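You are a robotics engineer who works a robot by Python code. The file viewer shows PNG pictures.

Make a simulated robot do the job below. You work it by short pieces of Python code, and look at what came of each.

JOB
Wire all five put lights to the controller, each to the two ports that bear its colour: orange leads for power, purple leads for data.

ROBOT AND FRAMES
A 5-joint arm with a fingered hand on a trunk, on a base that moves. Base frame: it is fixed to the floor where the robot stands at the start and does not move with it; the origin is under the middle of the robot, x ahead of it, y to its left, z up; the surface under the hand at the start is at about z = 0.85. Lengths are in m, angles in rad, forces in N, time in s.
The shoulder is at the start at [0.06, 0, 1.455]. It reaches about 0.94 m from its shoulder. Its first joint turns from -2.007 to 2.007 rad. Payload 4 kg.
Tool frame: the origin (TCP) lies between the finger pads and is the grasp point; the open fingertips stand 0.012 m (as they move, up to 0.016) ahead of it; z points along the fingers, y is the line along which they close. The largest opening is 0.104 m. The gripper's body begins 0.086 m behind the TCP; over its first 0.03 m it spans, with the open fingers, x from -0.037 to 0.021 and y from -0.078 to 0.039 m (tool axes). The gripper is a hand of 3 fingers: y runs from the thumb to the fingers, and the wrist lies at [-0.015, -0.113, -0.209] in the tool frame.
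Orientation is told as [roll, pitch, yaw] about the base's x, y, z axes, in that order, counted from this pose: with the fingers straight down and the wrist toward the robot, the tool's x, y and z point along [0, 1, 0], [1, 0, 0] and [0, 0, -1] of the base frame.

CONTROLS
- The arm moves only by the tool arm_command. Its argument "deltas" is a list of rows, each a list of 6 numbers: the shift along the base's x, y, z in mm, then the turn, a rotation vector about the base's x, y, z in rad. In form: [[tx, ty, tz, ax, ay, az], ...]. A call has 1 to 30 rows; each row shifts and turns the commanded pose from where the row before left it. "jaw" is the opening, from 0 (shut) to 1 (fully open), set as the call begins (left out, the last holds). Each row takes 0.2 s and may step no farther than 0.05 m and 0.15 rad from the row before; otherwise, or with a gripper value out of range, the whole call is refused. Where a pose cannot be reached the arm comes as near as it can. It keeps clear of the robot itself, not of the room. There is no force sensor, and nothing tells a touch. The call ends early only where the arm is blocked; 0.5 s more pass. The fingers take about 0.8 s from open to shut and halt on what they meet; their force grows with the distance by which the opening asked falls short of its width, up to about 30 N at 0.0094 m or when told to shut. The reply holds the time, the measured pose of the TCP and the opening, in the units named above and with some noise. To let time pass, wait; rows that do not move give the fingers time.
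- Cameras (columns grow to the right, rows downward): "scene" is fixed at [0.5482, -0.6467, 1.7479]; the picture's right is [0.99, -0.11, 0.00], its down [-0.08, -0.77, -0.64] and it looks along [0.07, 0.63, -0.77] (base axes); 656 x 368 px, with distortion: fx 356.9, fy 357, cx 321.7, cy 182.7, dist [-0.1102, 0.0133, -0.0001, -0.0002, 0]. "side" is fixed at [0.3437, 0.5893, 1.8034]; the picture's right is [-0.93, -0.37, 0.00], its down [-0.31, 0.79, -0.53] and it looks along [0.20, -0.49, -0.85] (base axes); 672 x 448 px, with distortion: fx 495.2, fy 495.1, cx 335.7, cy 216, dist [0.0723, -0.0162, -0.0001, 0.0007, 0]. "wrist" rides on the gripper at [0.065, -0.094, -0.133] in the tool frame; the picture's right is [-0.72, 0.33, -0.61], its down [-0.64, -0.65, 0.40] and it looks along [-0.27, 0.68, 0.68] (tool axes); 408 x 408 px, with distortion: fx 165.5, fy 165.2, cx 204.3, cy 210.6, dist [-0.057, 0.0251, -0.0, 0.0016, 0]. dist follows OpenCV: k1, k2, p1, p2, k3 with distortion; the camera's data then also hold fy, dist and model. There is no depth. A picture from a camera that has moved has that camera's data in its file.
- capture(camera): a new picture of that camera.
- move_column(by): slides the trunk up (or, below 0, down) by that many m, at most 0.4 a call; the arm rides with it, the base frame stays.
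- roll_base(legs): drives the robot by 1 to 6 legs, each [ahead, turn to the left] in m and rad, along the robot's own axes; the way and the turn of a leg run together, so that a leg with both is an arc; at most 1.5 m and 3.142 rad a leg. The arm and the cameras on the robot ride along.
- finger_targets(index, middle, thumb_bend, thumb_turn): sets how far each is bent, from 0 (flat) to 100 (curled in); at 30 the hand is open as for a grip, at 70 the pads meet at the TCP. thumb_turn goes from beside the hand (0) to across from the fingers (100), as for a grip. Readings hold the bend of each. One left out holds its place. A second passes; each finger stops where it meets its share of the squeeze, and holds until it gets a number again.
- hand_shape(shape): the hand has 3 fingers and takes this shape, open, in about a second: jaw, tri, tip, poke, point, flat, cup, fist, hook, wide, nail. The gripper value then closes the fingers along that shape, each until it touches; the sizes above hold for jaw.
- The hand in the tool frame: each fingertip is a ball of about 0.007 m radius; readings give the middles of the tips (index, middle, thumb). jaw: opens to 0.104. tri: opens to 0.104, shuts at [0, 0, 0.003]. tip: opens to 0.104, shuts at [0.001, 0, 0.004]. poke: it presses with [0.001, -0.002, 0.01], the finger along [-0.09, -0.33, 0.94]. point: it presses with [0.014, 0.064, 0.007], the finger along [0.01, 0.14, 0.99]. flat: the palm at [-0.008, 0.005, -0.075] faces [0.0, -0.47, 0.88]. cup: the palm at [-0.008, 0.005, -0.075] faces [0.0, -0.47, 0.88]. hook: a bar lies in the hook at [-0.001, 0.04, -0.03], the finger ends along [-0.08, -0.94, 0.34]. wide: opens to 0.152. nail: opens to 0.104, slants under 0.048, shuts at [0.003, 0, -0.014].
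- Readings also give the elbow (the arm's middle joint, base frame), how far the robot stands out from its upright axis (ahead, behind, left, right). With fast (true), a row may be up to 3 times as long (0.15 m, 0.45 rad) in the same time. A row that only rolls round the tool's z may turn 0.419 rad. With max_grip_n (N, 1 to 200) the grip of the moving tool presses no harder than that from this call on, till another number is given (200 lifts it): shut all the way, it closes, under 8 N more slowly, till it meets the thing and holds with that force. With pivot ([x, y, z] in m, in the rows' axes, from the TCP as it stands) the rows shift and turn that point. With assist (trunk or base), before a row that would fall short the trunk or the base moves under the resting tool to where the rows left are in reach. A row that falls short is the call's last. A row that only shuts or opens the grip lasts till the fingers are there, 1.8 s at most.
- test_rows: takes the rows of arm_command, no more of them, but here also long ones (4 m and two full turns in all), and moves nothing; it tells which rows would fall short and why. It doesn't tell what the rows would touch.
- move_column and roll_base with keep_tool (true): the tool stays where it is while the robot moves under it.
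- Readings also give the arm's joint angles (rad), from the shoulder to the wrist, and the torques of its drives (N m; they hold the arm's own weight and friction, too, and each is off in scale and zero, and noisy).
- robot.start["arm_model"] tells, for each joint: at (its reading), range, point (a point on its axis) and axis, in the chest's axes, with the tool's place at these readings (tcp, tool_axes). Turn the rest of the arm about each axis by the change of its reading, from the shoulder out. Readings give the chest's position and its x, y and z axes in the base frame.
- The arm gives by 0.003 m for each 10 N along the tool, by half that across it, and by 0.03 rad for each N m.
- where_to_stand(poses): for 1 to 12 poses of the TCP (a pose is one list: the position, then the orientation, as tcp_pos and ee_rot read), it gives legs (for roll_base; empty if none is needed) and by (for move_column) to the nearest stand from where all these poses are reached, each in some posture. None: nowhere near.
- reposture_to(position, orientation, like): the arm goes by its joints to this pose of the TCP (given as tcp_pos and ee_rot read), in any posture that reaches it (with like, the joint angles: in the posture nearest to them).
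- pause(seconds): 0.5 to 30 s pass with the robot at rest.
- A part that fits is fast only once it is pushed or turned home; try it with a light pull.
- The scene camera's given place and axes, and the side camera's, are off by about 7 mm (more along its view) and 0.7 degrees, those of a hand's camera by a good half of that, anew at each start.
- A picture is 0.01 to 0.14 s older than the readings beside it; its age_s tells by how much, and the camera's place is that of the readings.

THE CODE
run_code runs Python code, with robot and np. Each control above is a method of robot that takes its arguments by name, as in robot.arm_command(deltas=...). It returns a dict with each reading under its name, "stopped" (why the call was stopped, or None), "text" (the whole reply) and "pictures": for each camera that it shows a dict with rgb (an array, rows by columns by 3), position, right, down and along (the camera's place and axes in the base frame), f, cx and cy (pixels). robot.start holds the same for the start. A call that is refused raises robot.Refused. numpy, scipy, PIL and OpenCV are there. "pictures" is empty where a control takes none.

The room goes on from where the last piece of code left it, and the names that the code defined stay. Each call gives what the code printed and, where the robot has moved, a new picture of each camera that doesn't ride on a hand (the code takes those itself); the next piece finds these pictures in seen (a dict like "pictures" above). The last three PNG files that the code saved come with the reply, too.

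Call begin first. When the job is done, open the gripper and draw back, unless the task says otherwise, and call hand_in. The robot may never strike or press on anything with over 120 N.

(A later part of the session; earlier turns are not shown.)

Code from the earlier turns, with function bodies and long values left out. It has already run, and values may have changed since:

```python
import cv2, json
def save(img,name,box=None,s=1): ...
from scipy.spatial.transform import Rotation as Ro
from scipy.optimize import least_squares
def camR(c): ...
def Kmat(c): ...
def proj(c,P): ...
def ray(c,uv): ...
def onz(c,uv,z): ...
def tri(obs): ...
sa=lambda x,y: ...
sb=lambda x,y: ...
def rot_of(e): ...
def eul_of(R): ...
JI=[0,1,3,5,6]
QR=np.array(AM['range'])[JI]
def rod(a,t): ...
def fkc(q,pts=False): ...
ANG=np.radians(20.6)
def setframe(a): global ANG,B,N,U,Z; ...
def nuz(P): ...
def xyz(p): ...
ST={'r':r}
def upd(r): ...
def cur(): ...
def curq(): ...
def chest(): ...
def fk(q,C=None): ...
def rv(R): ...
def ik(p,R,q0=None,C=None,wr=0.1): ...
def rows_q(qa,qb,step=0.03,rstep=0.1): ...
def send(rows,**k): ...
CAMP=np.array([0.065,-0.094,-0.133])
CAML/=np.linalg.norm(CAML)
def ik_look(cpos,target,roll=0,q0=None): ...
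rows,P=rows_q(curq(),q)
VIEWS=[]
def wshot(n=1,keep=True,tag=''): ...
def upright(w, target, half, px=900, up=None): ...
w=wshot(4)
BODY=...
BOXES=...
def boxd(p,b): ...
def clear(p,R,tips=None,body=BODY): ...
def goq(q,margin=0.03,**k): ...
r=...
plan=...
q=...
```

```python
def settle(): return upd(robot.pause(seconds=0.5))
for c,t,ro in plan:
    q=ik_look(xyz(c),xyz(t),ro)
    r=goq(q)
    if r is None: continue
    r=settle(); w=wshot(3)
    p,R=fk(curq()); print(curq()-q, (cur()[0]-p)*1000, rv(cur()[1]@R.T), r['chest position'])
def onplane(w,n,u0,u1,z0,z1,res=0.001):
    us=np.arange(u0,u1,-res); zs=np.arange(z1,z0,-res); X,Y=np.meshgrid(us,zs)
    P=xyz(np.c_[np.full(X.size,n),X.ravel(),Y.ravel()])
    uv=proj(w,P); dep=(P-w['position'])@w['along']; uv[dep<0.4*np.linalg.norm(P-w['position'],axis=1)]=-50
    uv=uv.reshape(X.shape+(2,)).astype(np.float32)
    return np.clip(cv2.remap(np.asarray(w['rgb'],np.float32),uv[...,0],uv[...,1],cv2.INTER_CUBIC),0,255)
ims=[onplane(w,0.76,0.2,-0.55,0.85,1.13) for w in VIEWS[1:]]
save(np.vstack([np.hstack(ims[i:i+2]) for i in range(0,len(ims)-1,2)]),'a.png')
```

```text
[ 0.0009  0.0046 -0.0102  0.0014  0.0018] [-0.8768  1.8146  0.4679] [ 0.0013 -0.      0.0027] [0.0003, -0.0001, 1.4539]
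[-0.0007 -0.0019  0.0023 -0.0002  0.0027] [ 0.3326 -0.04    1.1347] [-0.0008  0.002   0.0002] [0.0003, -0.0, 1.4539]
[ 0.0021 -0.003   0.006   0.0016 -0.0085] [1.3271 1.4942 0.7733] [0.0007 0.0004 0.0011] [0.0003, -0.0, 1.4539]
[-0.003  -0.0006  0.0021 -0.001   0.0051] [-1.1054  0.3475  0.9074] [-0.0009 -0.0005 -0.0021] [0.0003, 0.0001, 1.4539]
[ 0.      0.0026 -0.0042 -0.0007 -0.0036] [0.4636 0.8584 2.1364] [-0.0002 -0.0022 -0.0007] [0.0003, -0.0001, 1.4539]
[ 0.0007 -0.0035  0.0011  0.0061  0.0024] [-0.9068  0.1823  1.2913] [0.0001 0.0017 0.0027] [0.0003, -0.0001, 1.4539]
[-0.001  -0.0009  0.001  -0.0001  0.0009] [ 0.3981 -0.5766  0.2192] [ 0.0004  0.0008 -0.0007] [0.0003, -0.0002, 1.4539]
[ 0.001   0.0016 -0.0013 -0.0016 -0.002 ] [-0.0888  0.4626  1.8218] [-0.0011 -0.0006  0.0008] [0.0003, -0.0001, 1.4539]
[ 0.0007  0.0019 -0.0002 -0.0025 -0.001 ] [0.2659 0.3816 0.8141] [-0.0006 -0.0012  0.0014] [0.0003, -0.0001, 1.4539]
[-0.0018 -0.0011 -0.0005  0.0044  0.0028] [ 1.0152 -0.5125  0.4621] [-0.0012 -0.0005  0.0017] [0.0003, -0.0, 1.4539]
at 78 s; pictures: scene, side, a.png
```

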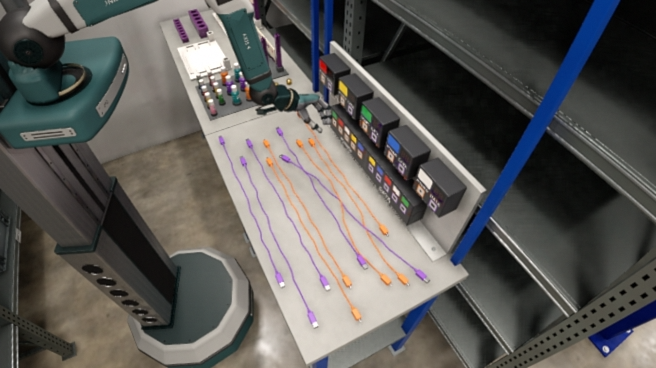

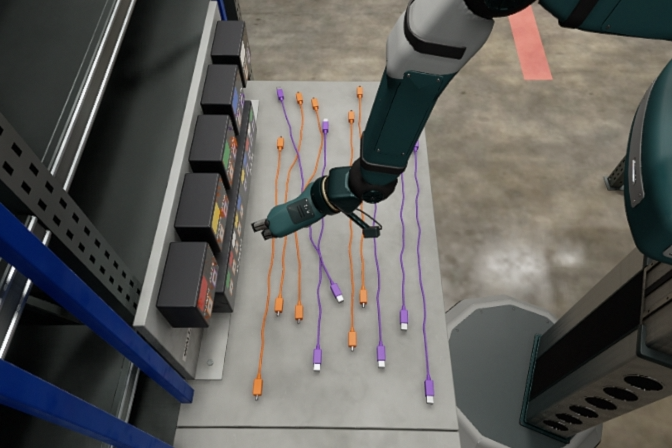

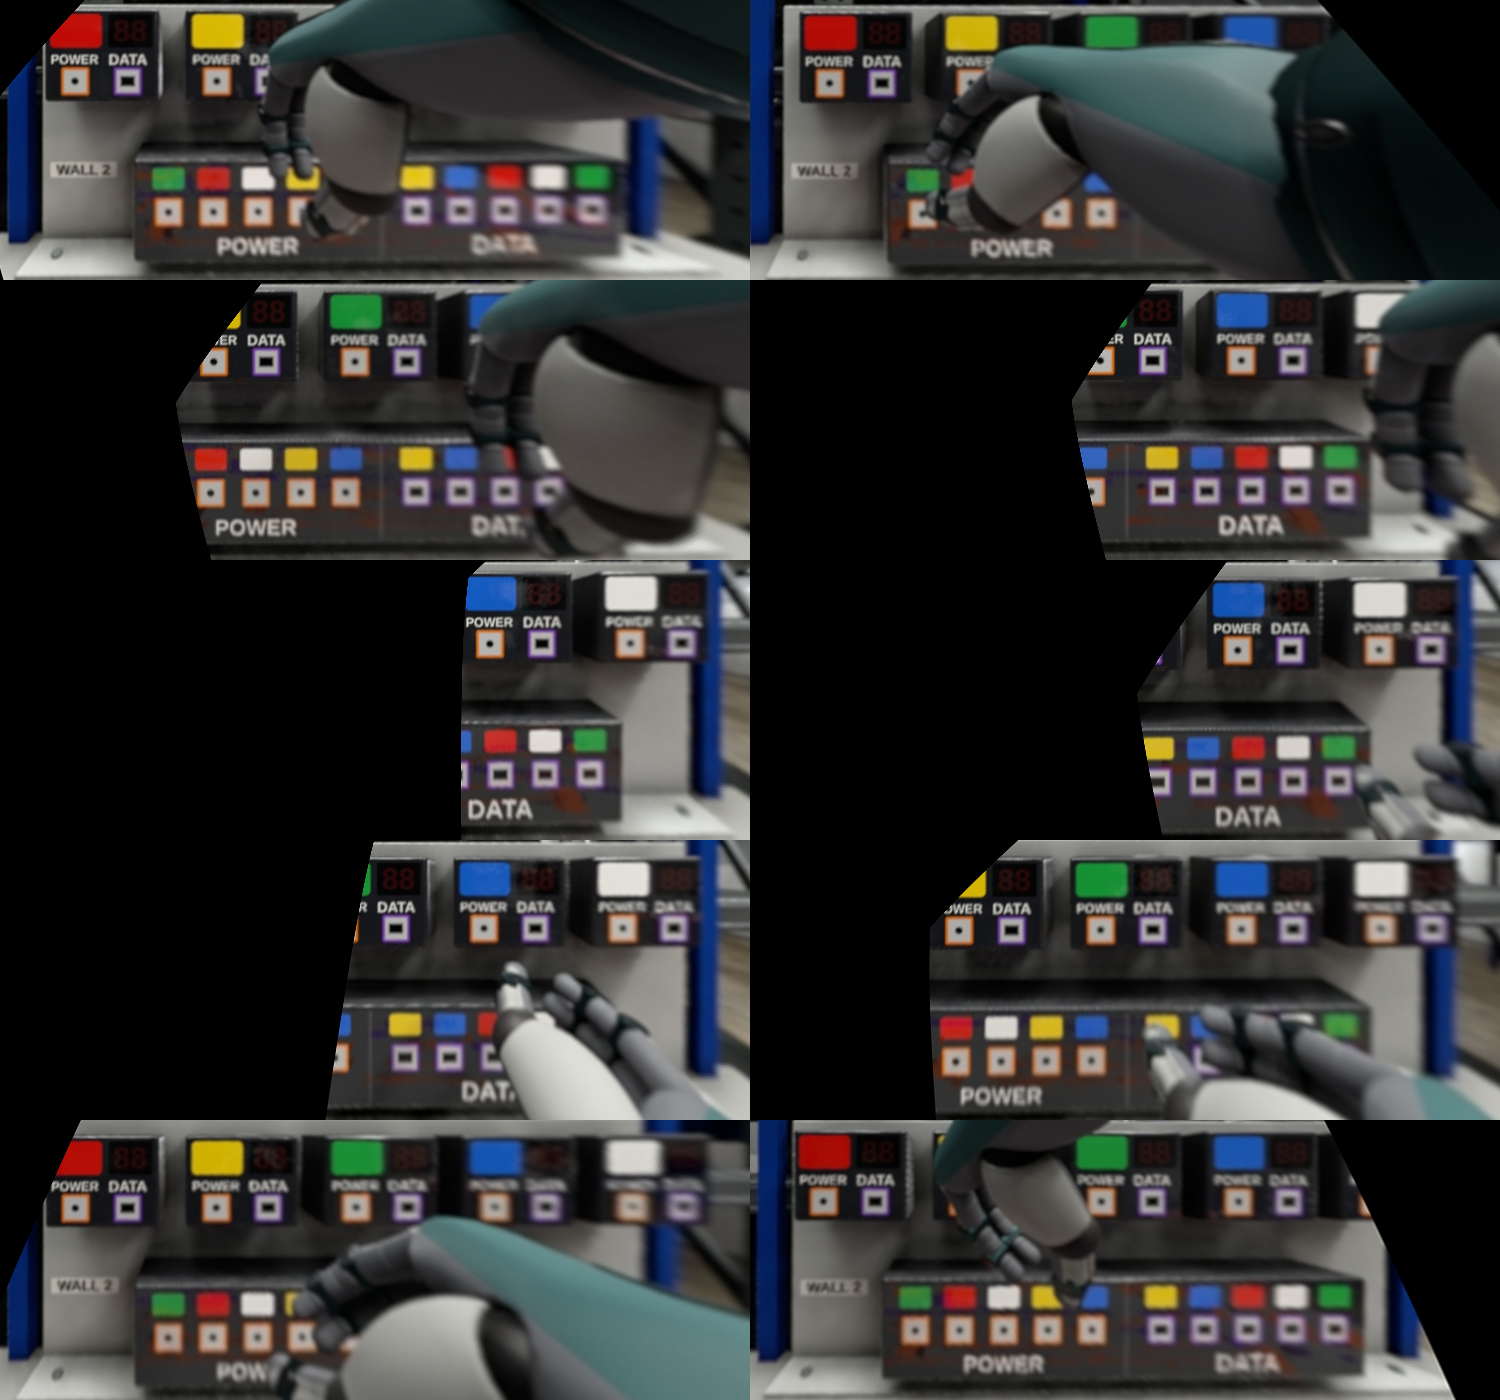

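```python
COL=['red','yellow','green','blue','white']
PORT={}
for i,c in enumerate(COL):
    PORT['LP_'+c]=np.array([0.76,0.125-0.1395*i,1.047]); PORT['LD_'+c]=np.array([0.76,0.073-0.1395*i,1.047])
for i,c in enumerate(['green','red','white','yellow','blue']): PORT['CP_'+c]=np.array([0.76,0.032-0.0445*i,0.916])
for i,c in enumerate(['yellow','blue','red','white','green']): PORT['CD_'+c]=np.array([0.76,-0.214-0.0445*i,0.916])
def patch(w,c,half=0.024,res=0.0005):
    g=np.arange(-round(half/res),round(half/res)+1)*res; X,Y=np.meshgrid(g,g)
    P=xyz(np.c_[np.full(X.size,c[0]),c[1]-X.ravel(),c[2]-Y.ravel()])
    uv=proj(w,P).reshape(X.shape+(2,)).astype(np.float32)
    dep=(xyz(c)-w['position'])@w['along']/np.linalg.norm(xyz(c)-w['position'])
    ok=dep>0.45 and uv.min()>-3 and uv.max()<410
    return cv2.remap(np.asarray(w['rgb'],np.float32),uv[...,0],uv[...,1],cv2.INTER_CUBIC,borderMode=cv2.BORDER_REPLICATE),ok
def templ(kind,res=0.0005,half=0.016,blur=1.2):
    g=np.arange(-round(half/res),round(half/res)+1)*res; X,Y=np.meshgrid(g,g); T=np.zeros(X.shape+(3,),np.float32)+45
    m=np.maximum(abs(X),abs(Y))
    T[m<0.0142]=(220,120,50) if kind=='P' else (130,70,190); T[m<0.0112]=(200,195,190)
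    if kind=='P': T[X**2+Y**2<0.0033**2]=15
    else: T[(abs(X)<0.007)&(abs(Y)<0.004)]=15
    return cv2.GaussianBlur(T,(0,0),blur*0.001/res)
def subpeak(M):
    j,i=np.unravel_index(M.argmax(),M.shape)
    if not(0<j<M.shape[0]-1 and 0<i<M.shape[1]-1): return i,j,0
    dx=0.5*(M[j,i-1]-M[j,i+1])/(M[j,i-1]-2*M[j,i]+M[j,i+1]); dy=0.5*(M[j-1,i]-M[j+1,i])/(M[j-1,i]-2*M[j,i]+M[j+1,i])
    return i+dx,j+dy,M[j,i]
TP={k:templ(k) for k in 'PD'}
def findport(w,name):
    c=PORT[name]; im,ok=patch(w,c)
    if not ok: return None
    M=cv2.matchTemplate(im,TP[name[1]],cv2.TM_CCOEFF_NORMED); i,j,s=subpeak(M); o=(M.shape[0]-1)/2
    p=c+np.array([0,-(i-o)*0.0005,-(j-o)*0.0005]); return p,s
OBS=[]
for vi,w in enumerate(VIEWS):
    out=[]
    for k in PORT:
        f=findport(w,k)
        if f and f[1]>0.8: OBS.append((vi,k,proj(w,xyz(f[0]))[0],f[1])); out.append(round(float(f[1]),2))
    p=np.array(w['r']['tcp_pos']); R=rot_of(w['r']['ee_rot'])
    print(vi,out, R.T@(w['position']-p), rv(camR(w)@R))
```

```text
0 [0.97, 0.97, 0.96, 0.96, 0.97, 0.96, 0.96, 0.95, 0.95] [ 0.0646 -0.0932 -0.1331] [ 0.6777 -0.836  -2.3455]
1 [0.99, 0.97, 0.98, 0.97, 0.97, 0.96, 0.94, 0.93, 0.9, 0.88, 0.86] [ 0.0641 -0.0948 -0.133 ] [ 0.6787 -0.8348 -2.3448]
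2 [0.98, 0.97, 0.81, 0.95] [ 0.064  -0.0955 -0.1326] [ 0.6765 -0.8378 -2.3455]
3 [0.98, 0.98, 0.96, 0.98, 0.98, 0.97, 0.96, 0.95, 0.93] [ 0.0634 -0.0957 -0.1329] [ 0.6791 -0.8353 -2.3448]
4 [0.97, 0.98, 0.96, 0.97, 0.97, 0.96, 0.96, 0.94] [ 0.0645 -0.0925 -0.1327] [ 0.6772 -0.8376 -2.3453]
5 [0.99, 0.97, 0.97, 0.94, 0.97, 0.97, 0.96] [ 0.0644 -0.0933 -0.1313] [ 0.6773 -0.8352 -2.3451]
6 [0.99, 0.97, 0.96, 0.94, 0.97, 0.97, 0.96, 0.96] [ 0.0627 -0.0948 -0.1316] [ 0.6813 -0.8387 -2.3452]
7 [] [ 0.0644 -0.0941 -0.1319] [ 0.678  -0.8374 -2.3471]
8 [0.97, 0.98, 0.96, 0.96, 0.94, 0.92, 0.9, 0.97, 0.97, 0.97, 0.96] [ 0.0639 -0.0933 -0.1333] [ 0.6801 -0.8354 -2.3457]
9 [0.97, 0.97, 0.95, 0.96, 0.94, 0.92, 0.9, 0.87, 0.85, 0.96, 0.95, 0.95, 0.89] [ 0.065  -0.0941 -0.1321] [ 0.6798 -0.8354 -2.3477]
10 [0.97, 0.96, 0.92, 0.94, 0.95, 0.93, 0.96, 0.96, 0.96, 0.96, 0.95, 0.95, 0.94, 0.92, 0.92] [ 0.0654 -0.0939 -0.1332] [ 0.6774 -0.8349 -2.3491]
at 78 s; pictures: none, as the robot has not moved
```

```python
def corr(w,x):
    R=camR(w); w2=dict(w); w2['position']=w['position']+R.T@x[:3]; R2=Ro.from_rotvec(x[3:6]).as_matrix()@R
    w2['right'],w2['down'],w2['along']=R2; return w2
names=list(PORT)
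def ports_model(y):
    ang,nl,nc,u0,pitch,dd,zl,uc0,pc,ud0,zc=y; out={}
    Bm=np.array([[np.cos(ang),np.sin(ang),0],[-np.sin(ang),np.cos(ang),0],[0,0,1]])
    for i,c in enumerate(COL):
        out['LP_'+c]=np.array([nl,u0-pitch*i,zl])@Bm; out['LD_'+c]=np.array([nl,u0-dd-pitch*i,zl])@Bm
    for i,c in enumerate(['green','red','white','yellow','blue']): out['CP_'+c]=np.array([nc,uc0-pc*i,zc])@Bm
    for i,c in enumerate(['yellow','blue','red','white','green']): out['CD_'+c]=np.array([nc,ud0-pc*i,zc])@Bm
    return out
y0=np.array([ANG,0.76,0.76,0.125,0.1395,0.052,1.047,0.032,0.0445,-0.214,0.916])
def res(x):
    Pm=ports_model(x[6:]); V=[corr(w,x[:6]) for w in VIEWS]
    return np.concatenate([proj(V[vi],Pm[k])[0]-uv for vi,k,uv,s in OBS if s>0.9])
s=least_squares(res,np.r_[np.zeros(6),y0],loss='soft_l1',f_scale=0.3)
e=res(s.x).reshape(-1,2); print(s.x,np.degrees(s.x[6]),e.std(0))
J=s.jac; print('sd',np.sqrt(np.diag(np.linalg.inv(J.T@J)))*e.std()*1000)
oo=[o for o in OBS if o[3]>0.9]
for vi in range(len(VIEWS)):
    m=[i for i,o in enumerate(oo) if o[0]==vi]
    if m: print(vi,e[m].mean(0),e[m].std(0))
for k in names:
    m=[i for i,o in enumerate(oo) if o[1]==k]
    if m: print(k,len(m),e[m].mean(0))
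```

```text
[-0.0051 -0.0009 -0.0039  0.0023 -0.003   0.0021  0.3678  0.7492  0.7485  0.1193  0.136   0.0502  1.0475  0.0294  0.0434 -0.2121  0.9219] 21.07088059162248 [0.3365 0.4553]
sd [0.614  0.5587 0.9327 1.6132 2.0983 0.9431 1.5136 1.4615 1.4049 1.2313 0.3079 0.3048 0.4768 1.1636 0.1368 1.3041 0.7656]
0 [-0.2779  0.3028] [0.1005 0.0958]
1 [0.1868 0.0905] [0.2626 0.1211]
2 [-0.5882  0.0022] [0.1554 0.0367]
3 [-0.2547 -0.8721] [0.1199 0.3598]
4 [-0.0299  0.4203] [0.1298 0.1362]
5 [-0.0173  0.1713] [0.22   0.2385]
6 [-0.4639 -0.8386] [0.0323 0.2209]
8 [0.1257 0.1039] [0.0687 0.1652]
9 [0.525  0.0421] [0.1743 0.1381]
10 [ 0.2273 -0.1124] [0.1343 0.2326]
LP_red 3 [ 0.1578 -0.0737]
LD_red 5 [ 0.0188 -0.0423]
LP_yellow 3 [0.1057 0.1474]
LD_yellow 4 [ 0.0084 -0.328 ]
LP_green 5 [ 0.1083 -0.1189]
LD_green 5 [ 0.1737 -0.0408]
LP_blue 6 [ 0.0225 -0.1129]
LD_blue 6 [-0.0013 -0.0801]
LP_white 3 [ 0.0085 -0.0017]
LD_white 3 [-0.0275  0.0916]
CP_green 4 [0.1258 0.0049]
CP_red 5 [0.201  0.0583]
CP_white 6 [ 0.1015 -0.1725]
CP_yellow 4 [-0.0479 -0.1439]
CP_blue 5 [-0.0617 -0.0337]
CD_yellow 4 [-0.0882 -0.0978]
CD_blue 5 [-0.1076 -0.2151]
CD_red 6 [-0.2041 -0.0875]
CD_white 4 [-0.1077 -0.0122]
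CD_green 3 [-0.1247 -0.0251]
at 78 s; pictures: none, as the robot has not moved
```

```python
XC=s.x[:6].copy(); YP=s.x[6:].copy()
for i in range(8):
    r=settle(); w=robot.capture(camera='wrist')['pictures']['wrist']; p,R=cur()
    print(r['tcp_pos'],r['ee_rot'],r['joint angles'],w['position'],w['along'],R.T@(w['position']-p))
```

```text
[0.6307, 0.1815, 1.0157] [-0.584, -0.101, 0.917] [-0.332, 1.241, 0.0, 1.726, 0.0, -0.75, -0.756] [0.4676 0.1793 1.0808] [ 0.9144  0.2072 -0.3476] [ 0.0656 -0.0939 -0.1332]
[0.6307, 0.1815, 1.0157] [-0.582, -0.104, 0.916] [-0.332, 1.241, 0.0, 1.726, 0.0, -0.75, -0.756] [0.4676 0.1793 1.0808] [ 0.9144  0.2072 -0.3476] [ 0.0656 -0.0938 -0.1332]
[0.6307, 0.1815, 1.0157] [-0.582, -0.104, 0.916] [-0.332, 1.241, 0.0, 1.726, 0.0, -0.75, -0.756] [0.4676 0.1793 1.0808] [ 0.9144  0.2072 -0.3476] [ 0.0656 -0.0938 -0.1332]
[0.6307, 0.1815, 1.0157] [-0.582, -0.104, 0.916] [-0.332, 1.241, 0.0, 1.726, 0.0, -0.75, -0.756] [0.4676 0.1793 1.0808] [ 0.9144  0.2072 -0.3476] [ 0.0656 -0.0938 -0.1332]
[0.6307, 0.1815, 1.0157] [-0.582, -0.104, 0.916] [-0.332, 1.241, 0.0, 1.726, 0.0, -0.75, -0.756] [0.4676 0.1793 1.0809] [ 0.9144  0.2072 -0.3476] [ 0.0655 -0.0938 -0.1333]
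[0.6307, 0.1815, 1.0157] [-0.582, -0.104, 0.916] [-0.332, 1.241, 0.0, 1.726, 0.0, -0.75, -0.756] [0.4676 0.1793 1.0809] [ 0.9144  0.2072 -0.3476] [ 0.0655 -0.0938 -0.1333]
[0.6307, 0.1815, 1.0157] [-0.582, -0.104, 0.916] [-0.332, 1.241, 0.0, 1.726, 0.0, -0.75, -0.756] [0.4676 0.1793 1.0809] [ 0.9144  0.2072 -0.3476] [ 0.0655 -0.0938 -0.1333]
[0.6307, 0.1815, 1.0157] [-0.582, -0.104, 0.916] [-0.332, 1.241, 0.0, 1.726, 0.0, -0.75, -0.756] [0.4676 0.1793 1.0808] [ 0.9144  0.2072 -0.3476] [ 0.0656 -0.0938 -0.1332]
at 82 s; pictures: scene, side
```

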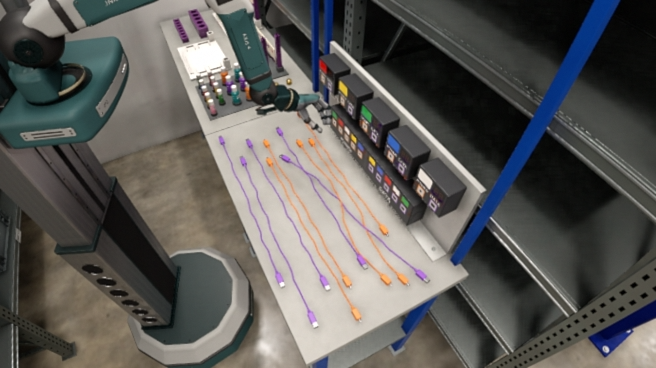

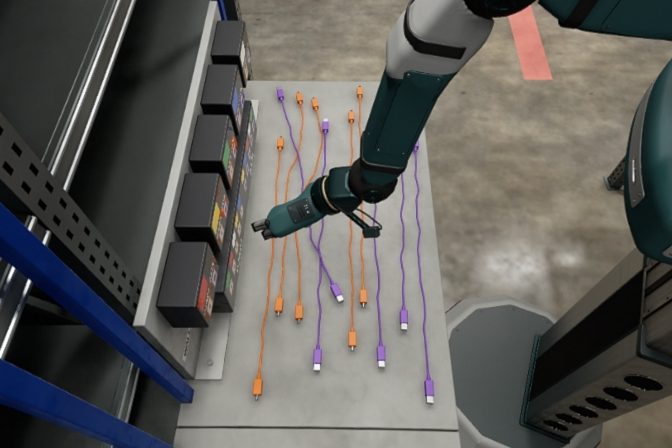

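```python
setframe(YP[0]); PORT={k:nuz(v) for k,v in ports_model(YP).items()}
BOXES['lights'][0][0]=0.745; BOXES['ctrl'][0][0]=0.745; BOXES['board'][0][0]=0.80
def cw(w): return corr(w,XC)
def ontable(w,n0,n1,u0,u1,z=0.856,res=0.001):
    us=np.arange(u0,u1,-res); ns=np.arange(n1,n0,-res); X,Y=np.meshgrid(us,ns)
    P=xyz(np.c_[Y.ravel(),X.ravel(),np.full(X.size,z)])
    uv=proj(w,P); dep=(P-w['position'])@w['along']; uv[dep<0.4*np.linalg.norm(P-w['position'],axis=1)]=-50
    uv=uv.reshape(X.shape+(2,)).astype(np.float32)
    return np.clip(cv2.remap(np.asarray(w['rgb'],np.float32),uv[...,0],uv[...,1],cv2.INTER_CUBIC),0,255)
plan=[([0.47,0.02,1.08],[0.52,0.04,0.85],0),([0.48,0.03,1.05],[0.62,0.0,0.85],0),([0.42,0.07,1.02],[0.65,0.05,0.87],0),([0.52,-0.40,1.06],[0.62,-0.5,0.85],0)]
ims=[]
for c,t,ro in plan:
    q=ik_look(xyz(c),xyz(t),ro); p,R=fk(q); print(q,nuz(p),clear(p,R))
    r=goq(q)
    if r is None: continue
    settle(); w=wshot(4); ims.append(w)
save(np.hstack([ontable(cw(w),0.33,0.75,0.26,-0.06,res=0.0006) for w in ims[:3]]),'a.png')
save(np.vstack([np.hstack([w['rgb'] for w in ims[:2]]),np.hstack([w['rgb'] for w in ims[2:4]])]),'b.png',None,2)
save(ontable(cw(ims[3]),0.33,0.75,-0.3,-0.62,res=0.0005),'c.png')
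```

```text
[-0.2841  1.3378  1.6194  0.1345 -0.0623] [ 0.4719 -0.0438  0.9174] (np.float64(0.0456), 'table', 8)
[-0.3092  1.3907  1.6397 -0.3556 -0.0348] [ 0.547  -0.0367  0.9034] (np.float64(0.0379), 'table', 8)
[-0.4127  1.4739  1.789  -0.9626 -0.0354] [0.5422 0.0139 0.9095] (np.float64(0.0449), 'table', 10)
[ 0.4432  1.6657  0.7648  0.2721 -0.0514] [ 0.5213 -0.4922  0.9119] (np.float64(0.0459), 'table', 8)
too close (np.float64(0.0164), 'table', 8)
Traceback (most recent call last):
  File "code11", line 19, in <module>
    save(np.vstack([np.hstack([w['rgb'] for w in ims[:2]]),np.hstack([w['rgb'] for w in ims[2:4]])]),'b.png',None,2)
         ~~~~~~~~~^^^^^^^^^^^^^^^^^^^^^^^^^^^^^^^^^^^^^^^^^^^^^^^^^^^^^^^^^^^^^^^^^^^^^^^^^^^^^^^^^^
ValueError: all the input array dimensions except for the concatenation axis must match exactly, but along dimension 1, the array at index 0 has size 816 and the array at index 1 has size 408
at 89 s; pictures: scene, side, a.png
```

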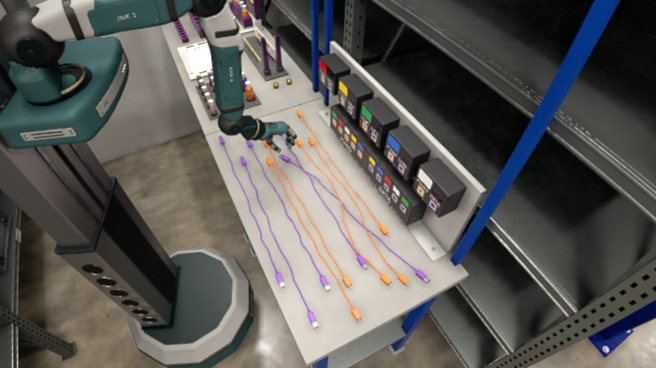

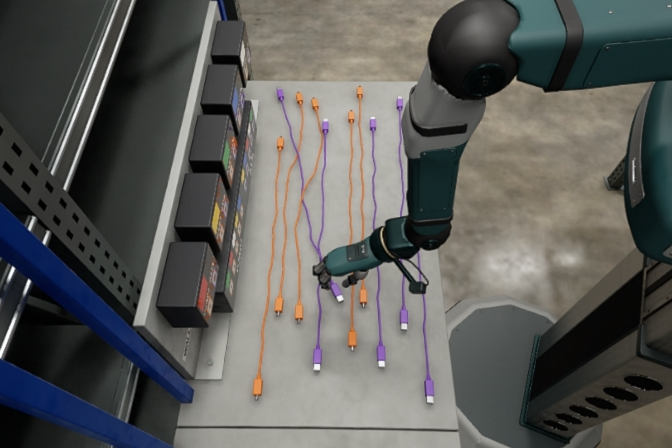

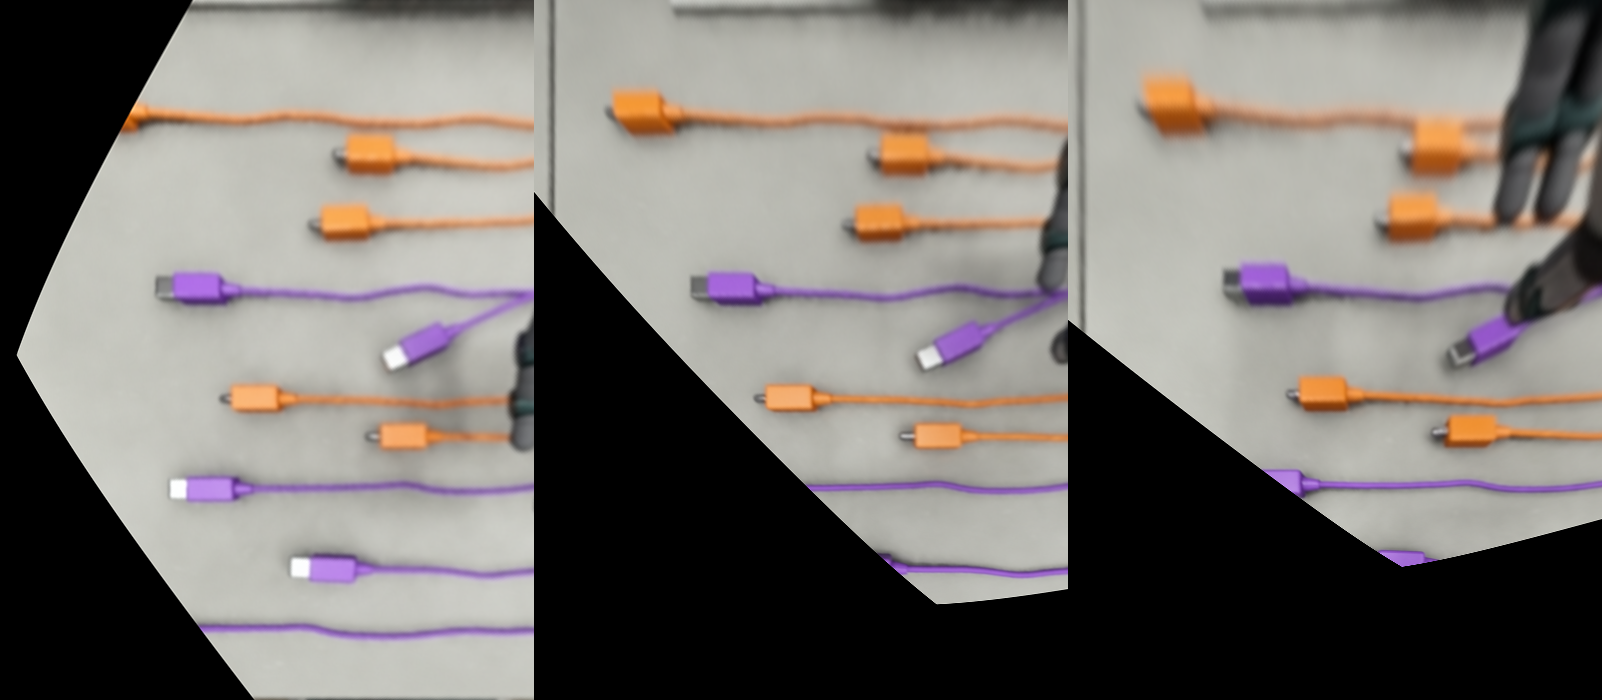

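```python
pl={'p5L':[0.577,0.14,0.856],'o6L':[0.511,0.107,0.857],'pX':[0.544,0.008,0.856],'p8L':[0.456,0.135,0.856],'o3L':[0.616,0.054,0.857]}
rowsim=[]
for w in ims[:3]:
    rowsim.append(np.hstack([upright(cw(w),xyz(p),0.03,330,up=Z) for p in pl.values()]))
    print([ (nuz(cw(w)['position'])-p).round(3) for p in pl.values()])
save(np.vstack(rowsim),'a.png')
save(ims[2]['rgb'],'b.png',None,3)
```

```text
[array([-0.11 , -0.113,  0.227]), array([-0.044, -0.08 ,  0.226]), array([-0.077,  0.019,  0.227]), array([ 0.011, -0.108,  0.227]), array([-0.149, -0.027,  0.226])]
[array([-0.103, -0.104,  0.194]), array([-0.037, -0.071,  0.193]), array([-0.07 ,  0.028,  0.194]), array([ 0.018, -0.099,  0.194]), array([-0.142, -0.018,  0.193])]
[array([-0.161, -0.062,  0.163]), array([-0.095, -0.029,  0.162]), array([-0.128,  0.07 ,  0.163]), array([-0.04 , -0.057,  0.163]), array([-0.2  ,  0.024,  0.162])]
at 89 s; pictures: a.png, b.png
```

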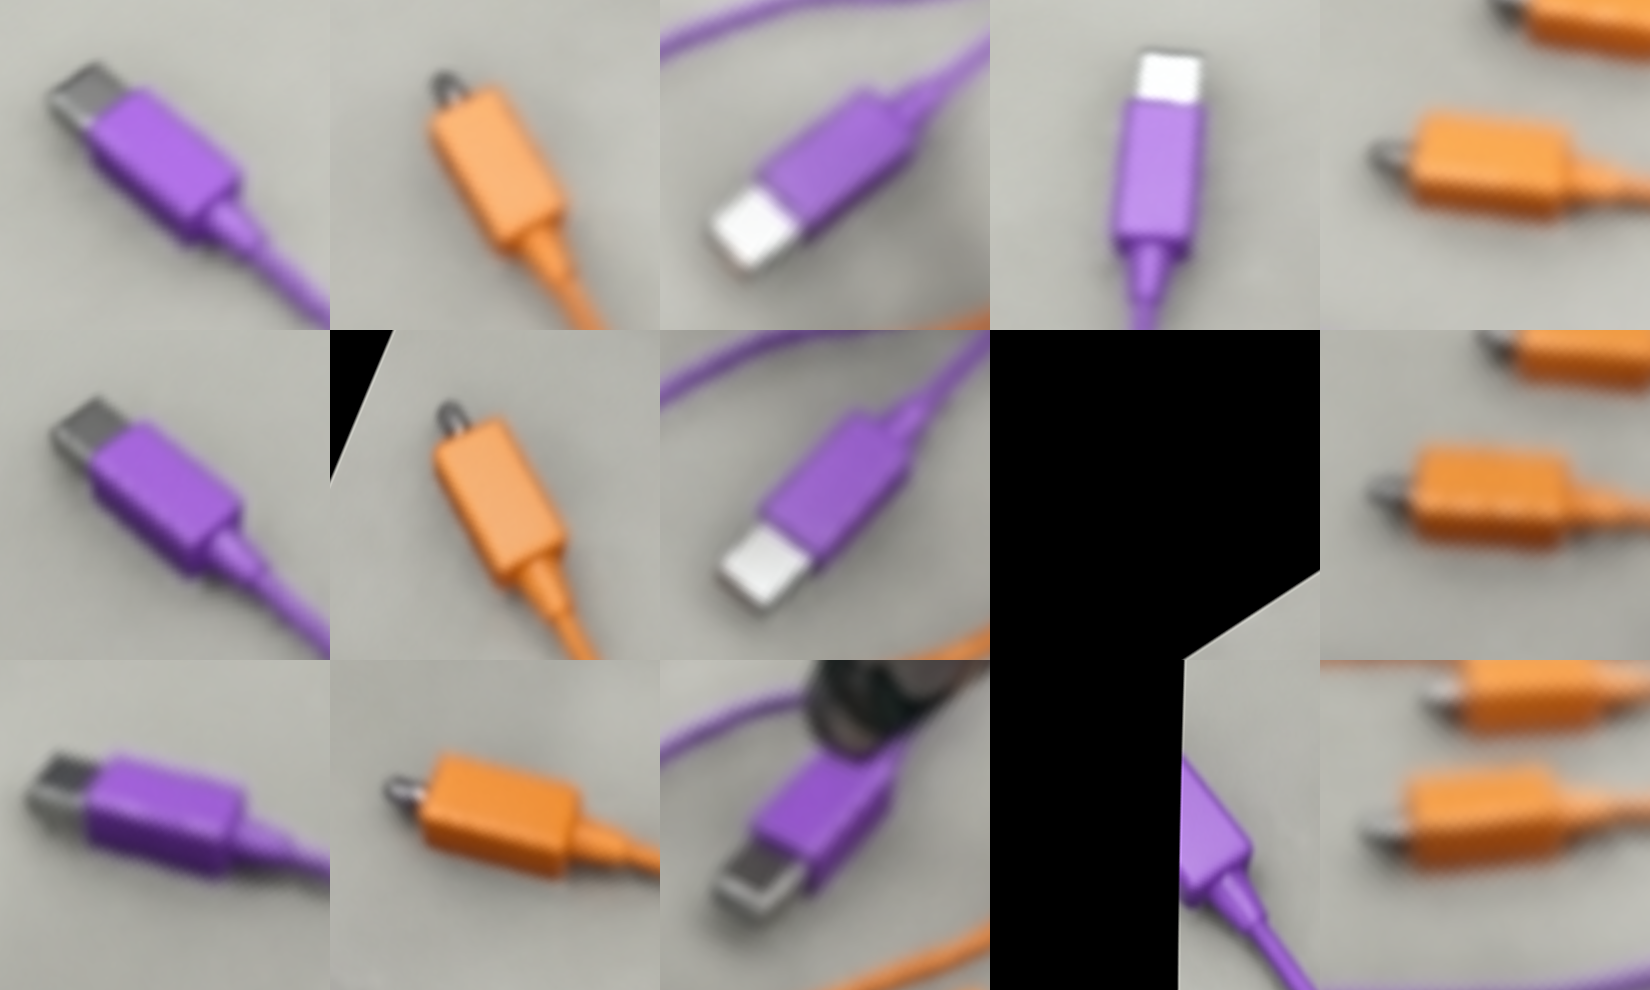

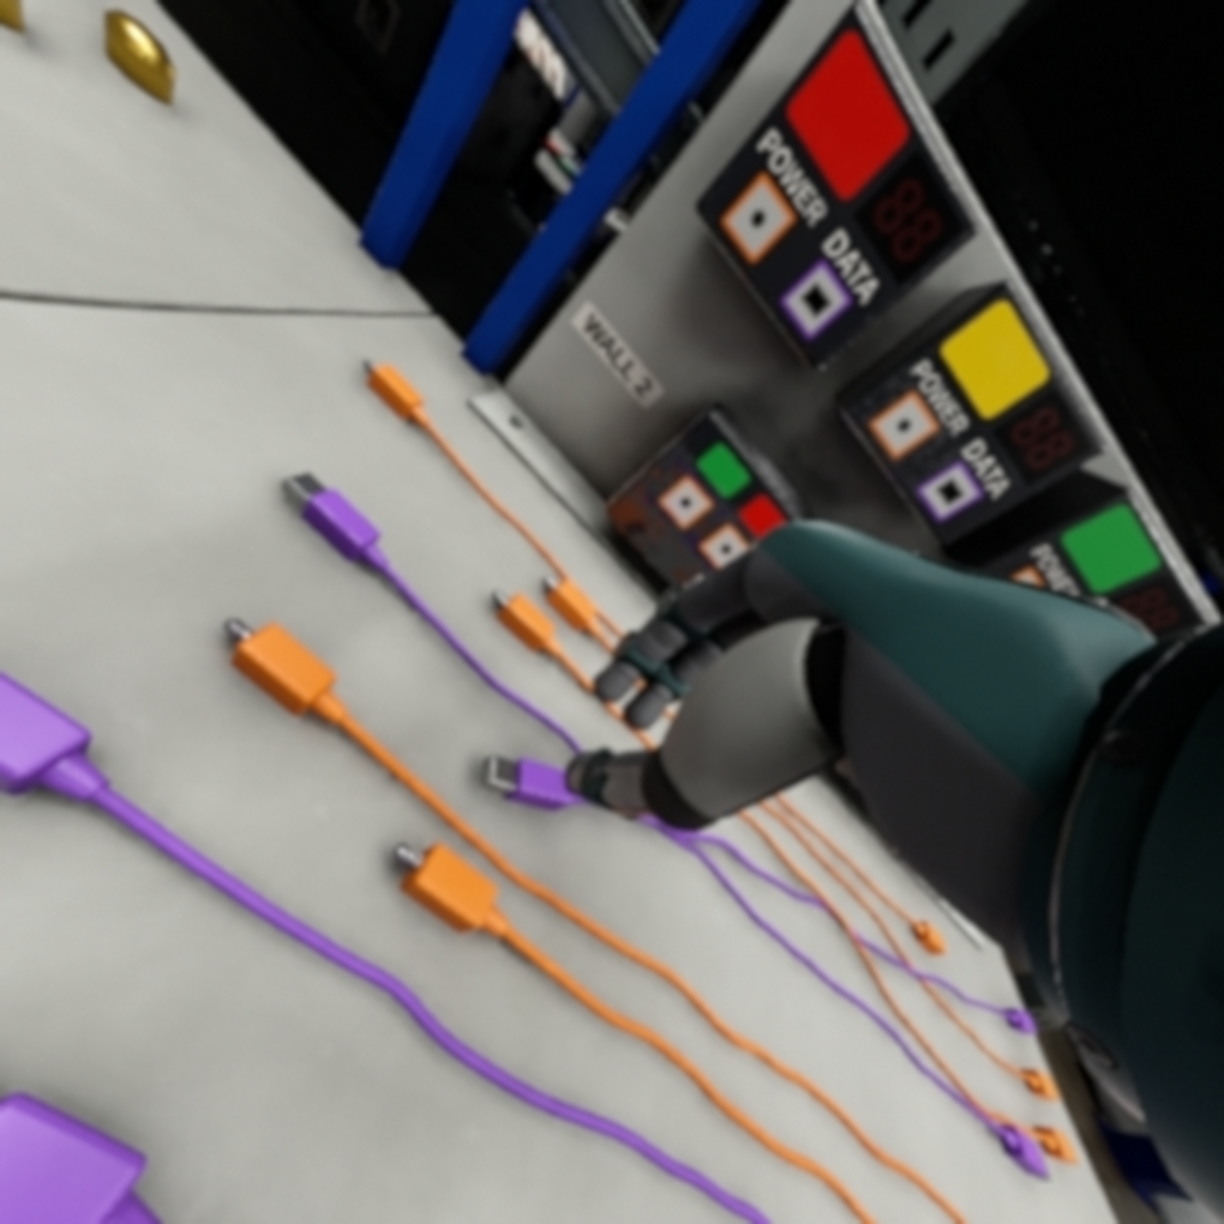

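```python
def golin(p,R,step=0.03,rstep=0.1,**k):
    p0,Rc=cur(); d=p-p0; w=rv(R@Rc.T); n=int(max(1,np.ceil(np.linalg.norm(d)/step),np.ceil(np.linalg.norm(w)/rstep)))
    return send([np.r_[d*1000/n,w/n]]*n,**k)
p,R=cur(); golin(p+[0,0,0.1],R)
q=np.array([0.0,1.2,2.5,-0.9,0.0]); p,R=fk(q); print(nuz(p),nuz(p+R@CAMP),clear(p,R))
goq(q); settle(); w1=wshot(3,keep=False)
q=np.array([0.9,1.5,2.3,-0.9,0.0]); p,R=fk(q); print(nuz(p),nuz(p+R@CAMP),clear(p,R))
goq(q); settle(); w2=wshot(3,keep=False)
save(np.hstack([w1['rgb'],w2['rgb']]),'a.png',None,2)
```

```text
[ 0.266  -0.0865  0.988 ] [ 0.2429 -0.0079  1.143 ] (np.float64(0.127), 'table', 8)
[ 0.1229 -0.185   0.9004] [ 0.1748 -0.1331  1.0596] (np.float64(0.1874), 'table', 8)
at 96 s; pictures: scene, side, a.png
```

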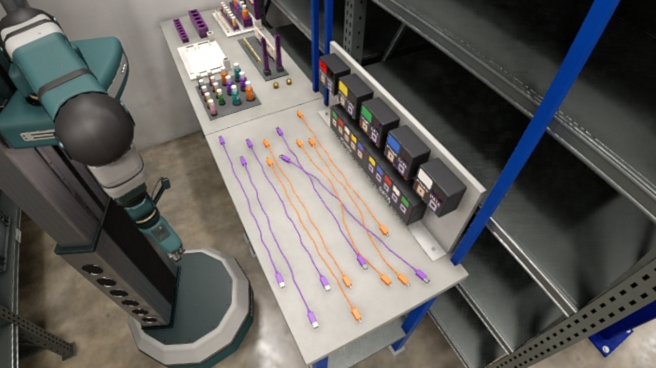

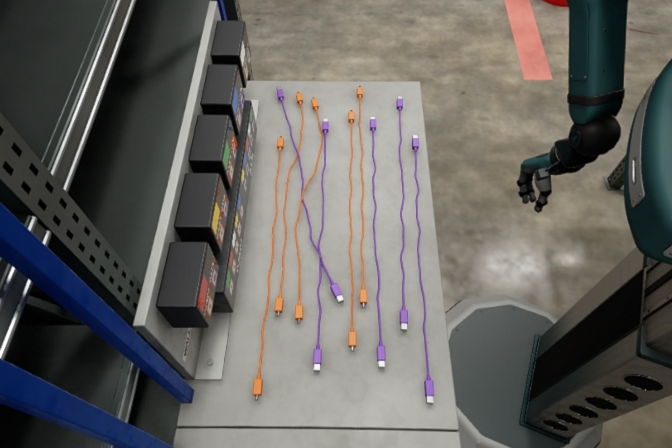

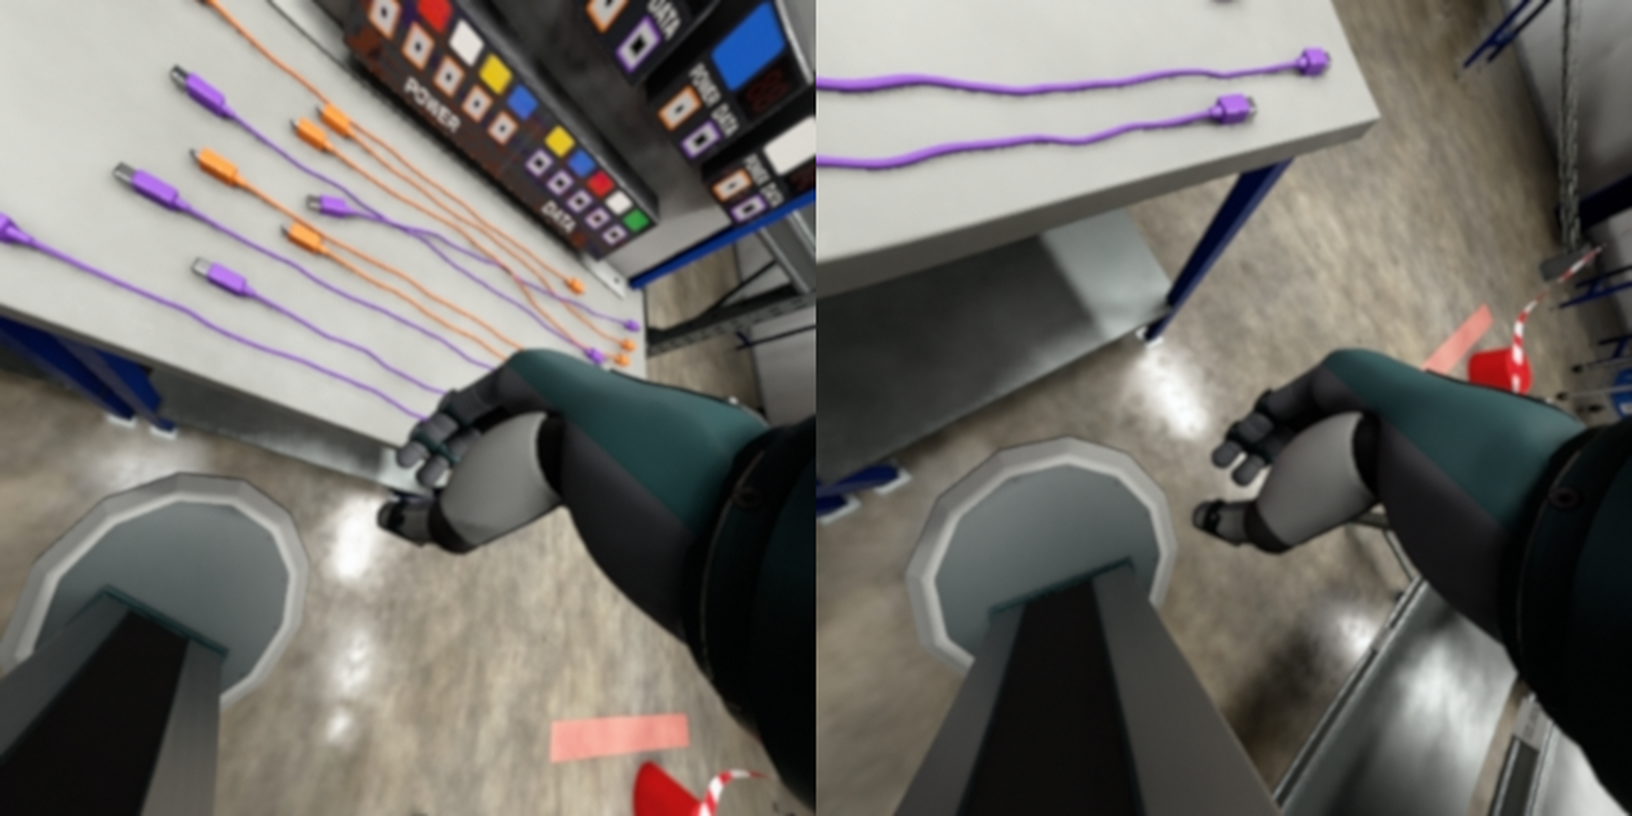

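```python
a,b=cw(w1),cw(w2)
for nm,w,pts in [('w1',a,[(120,422),(163,432),(390,497)]),('w2',b,[(1147-816,338),(893-816,483),(835-816,510),(1280-816,790),(1420-816,585),(1500-816,375)])]:
    print(nm,nuz(onz(w,np.array(pts)/2,0.0)))
def floor(w,z=0.0):
    im=ontable(w,-1.2,1.0,1.2,-1.8,z=z,res=0.004).astype(np.uint8).copy()
    for n in np.arange(-1.2,1.01,0.2): cv2.line(im,(0,int((1.0-n)/0.004)),(750,int((1.0-n)/0.004)),(255,255,0) if abs(n)<.01 else (0,200,200),1)
    for u in np.arange(-1.8,1.21,0.2): cv2.line(im,(int((1.2-u)/0.004),0),(int((1.2-u)/0.004),550),(255,255,0) if abs(u)<.01 else (0,200,200),1)
    return im
save(np.vstack([np.hstack([floor(a),floor(b)]),np.hstack([floor(seen['scene']),floor(seen['side'])])]),'a.png')
```

```text
w1 [[ 0.3583  0.3108  0.    ]
 [ 0.3645  0.2075  0.    ]
 [ 0.3642 -0.5474  0.    ]]
w2 [[ 0.3818 -0.5565  0.    ]
 [ 0.3603  0.2098  0.    ]
 [ 0.3666  0.3166  0.    ]
 [-1.1714 -0.0536  0.    ]
 [-1.2066 -1.0484  0.    ]
 [-0.8354 -2.5008  0.    ]]
at 96 s; pictures: a.png
```

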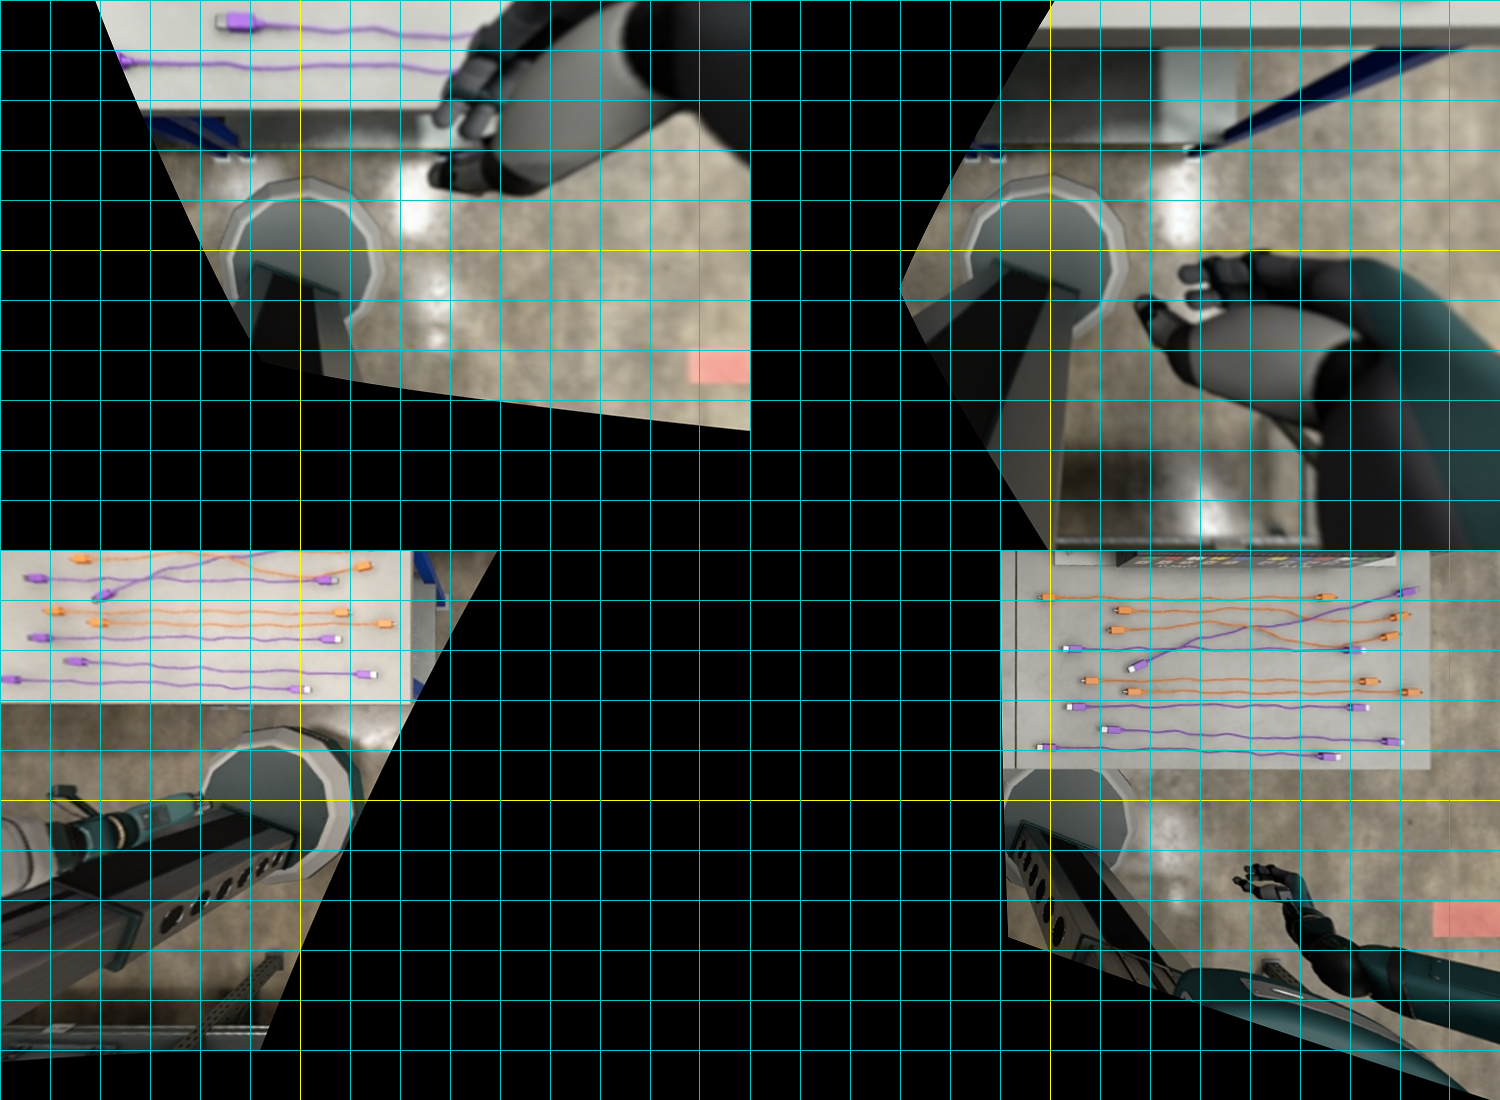

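```python
q=np.array([0.0,1.2,2.3,-1.1,0.0]); goq(q)
ims=[]
for sh in ['tip','nail','tri']:
    r=upd(robot.hand_shape(shape=sh)); print(sh,r['bend'],r['fingertips'],r['gripper_width'])
    for j in [0.4,0.25,0.135,0.0]:
        r=send([[0]*6]*4,jaw=j); print('  ',j,r['bend'],r['fingertips'],r['gripper_width'])
        if j==0.135:
            w=wshot(2,keep=False); sd=robot.capture(camera='side')['pictures']['side']; sc=robot.capture(camera='scene')['pictures']['scene']
            p,R=cur(); c=p+R@np.array([0,0,-0.05])
            ims.append(np.hstack([upright(cw(w),p+R@np.array([0,0,-0.02]),0.06,420,up=-R[:,2]),upright(sd,c,0.14,420),upright(sc,c,0.14,420)]))
save(np.vstack(ims),'a.png')
```

```text
tip [31.0, 91.0, 33.0, 98.0] [[-0.0001, 0.0575, 0.0025], [-0.0091, -0.005, -0.0423], [-0.0005, -0.0581, 0.0026]] 0.0957
   0.4 [54.0, 93.0, 53.0, 100.0] [[-0.0001, 0.0282, 0.0039], [-0.0093, -0.0044, -0.0468], [0.0001, -0.0289, 0.0022]] 0.0426
   0.25 [59.0, 93.0, 61.0, 100.0] [[0.0001, 0.02, 0.0046], [-0.0093, -0.0044, -0.0468], [-0.0002, -0.021, 0.0029]] 0.0238
   0.135 [64.0, 93.0, 66.0, 100.0] [[0.0012, 0.014, 0.0049], [-0.0093, -0.0044, -0.0468], [0.0007, -0.0145, 0.003]] 0.0131
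   0.0 [70.0, 98.0, 70.0, 100.0] [[0.0026, 0.0036, 0.004], [-0.0084, -0.0029, -0.0552], [-0.0037, -0.0011, 0.0014]] 0.0
nail [34.0, 94.0, 34.0, 98.0] [[-0.0004, 0.0521, 0.0042], [-0.0091, -0.0046, -0.0481], [0.0002, -0.0516, 0.0043]] 0.0949
   0.4 [63.0, 93.0, 42.0, 100.0] [[0.0012, 0.0282, -0.0143], [-0.0092, -0.0035, -0.0469], [0.0011, -0.0281, -0.0145]] 0.0418
   0.25 [71.0, 93.0, 50.0, 100.0] [[0.0017, 0.0204, -0.0137], [-0.0092, -0.0035, -0.0469], [0.0023, -0.0211, -0.015]] 0.0262
   0.135 [73.0, 93.0, 50.0, 100.0] [[0.0027, 0.0136, -0.0125], [-0.0092, -0.0035, -0.0469], [0.0017, -0.0145, -0.0153]] 0.0135
   0.0 [77.0, 99.0, 50.0, 100.0] [[0.0039, 0.0023, -0.0136], [-0.0091, -0.0035, -0.0574], [0.0021, -0.0063, -0.0151]] 0.0001
tri [35.0, 33.0, 34.0, 99.0] [[0.0068, 0.0527, 0.0041], [-0.0099, 0.0546, 0.0032], [-0.0002, -0.0546, 0.0027]] 0.094
   0.4 [54.0, 54.0, 55.0, 100.0] [[0.0092, 0.0282, 0.0048], [-0.0088, 0.0273, 0.0039], [0.0003, -0.0299, 0.0028]] 0.0411
   0.25 [60.0, 60.0, 60.0, 100.0] [[0.0088, 0.0198, 0.0038], [-0.0093, 0.0197, 0.0028], [-0.0001, -0.0202, 0.0034]] 0.0273
   0.135 [64.0, 64.0, 65.0, 100.0] [[0.0095, 0.0139, 0.0042], [-0.0087, 0.014, 0.0027], [0.0003, -0.0152, 0.0029]] 0.0132
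   0.0 [71.0, 72.0, 71.0, 100.0] [[0.0082, 0.0038, 0.0039], [-0.008, 0.0003, 0.0023], [0.0006, 0.0018, 0.0014]] 0.0002
at 124 s; pictures: scene, side, a.png
```

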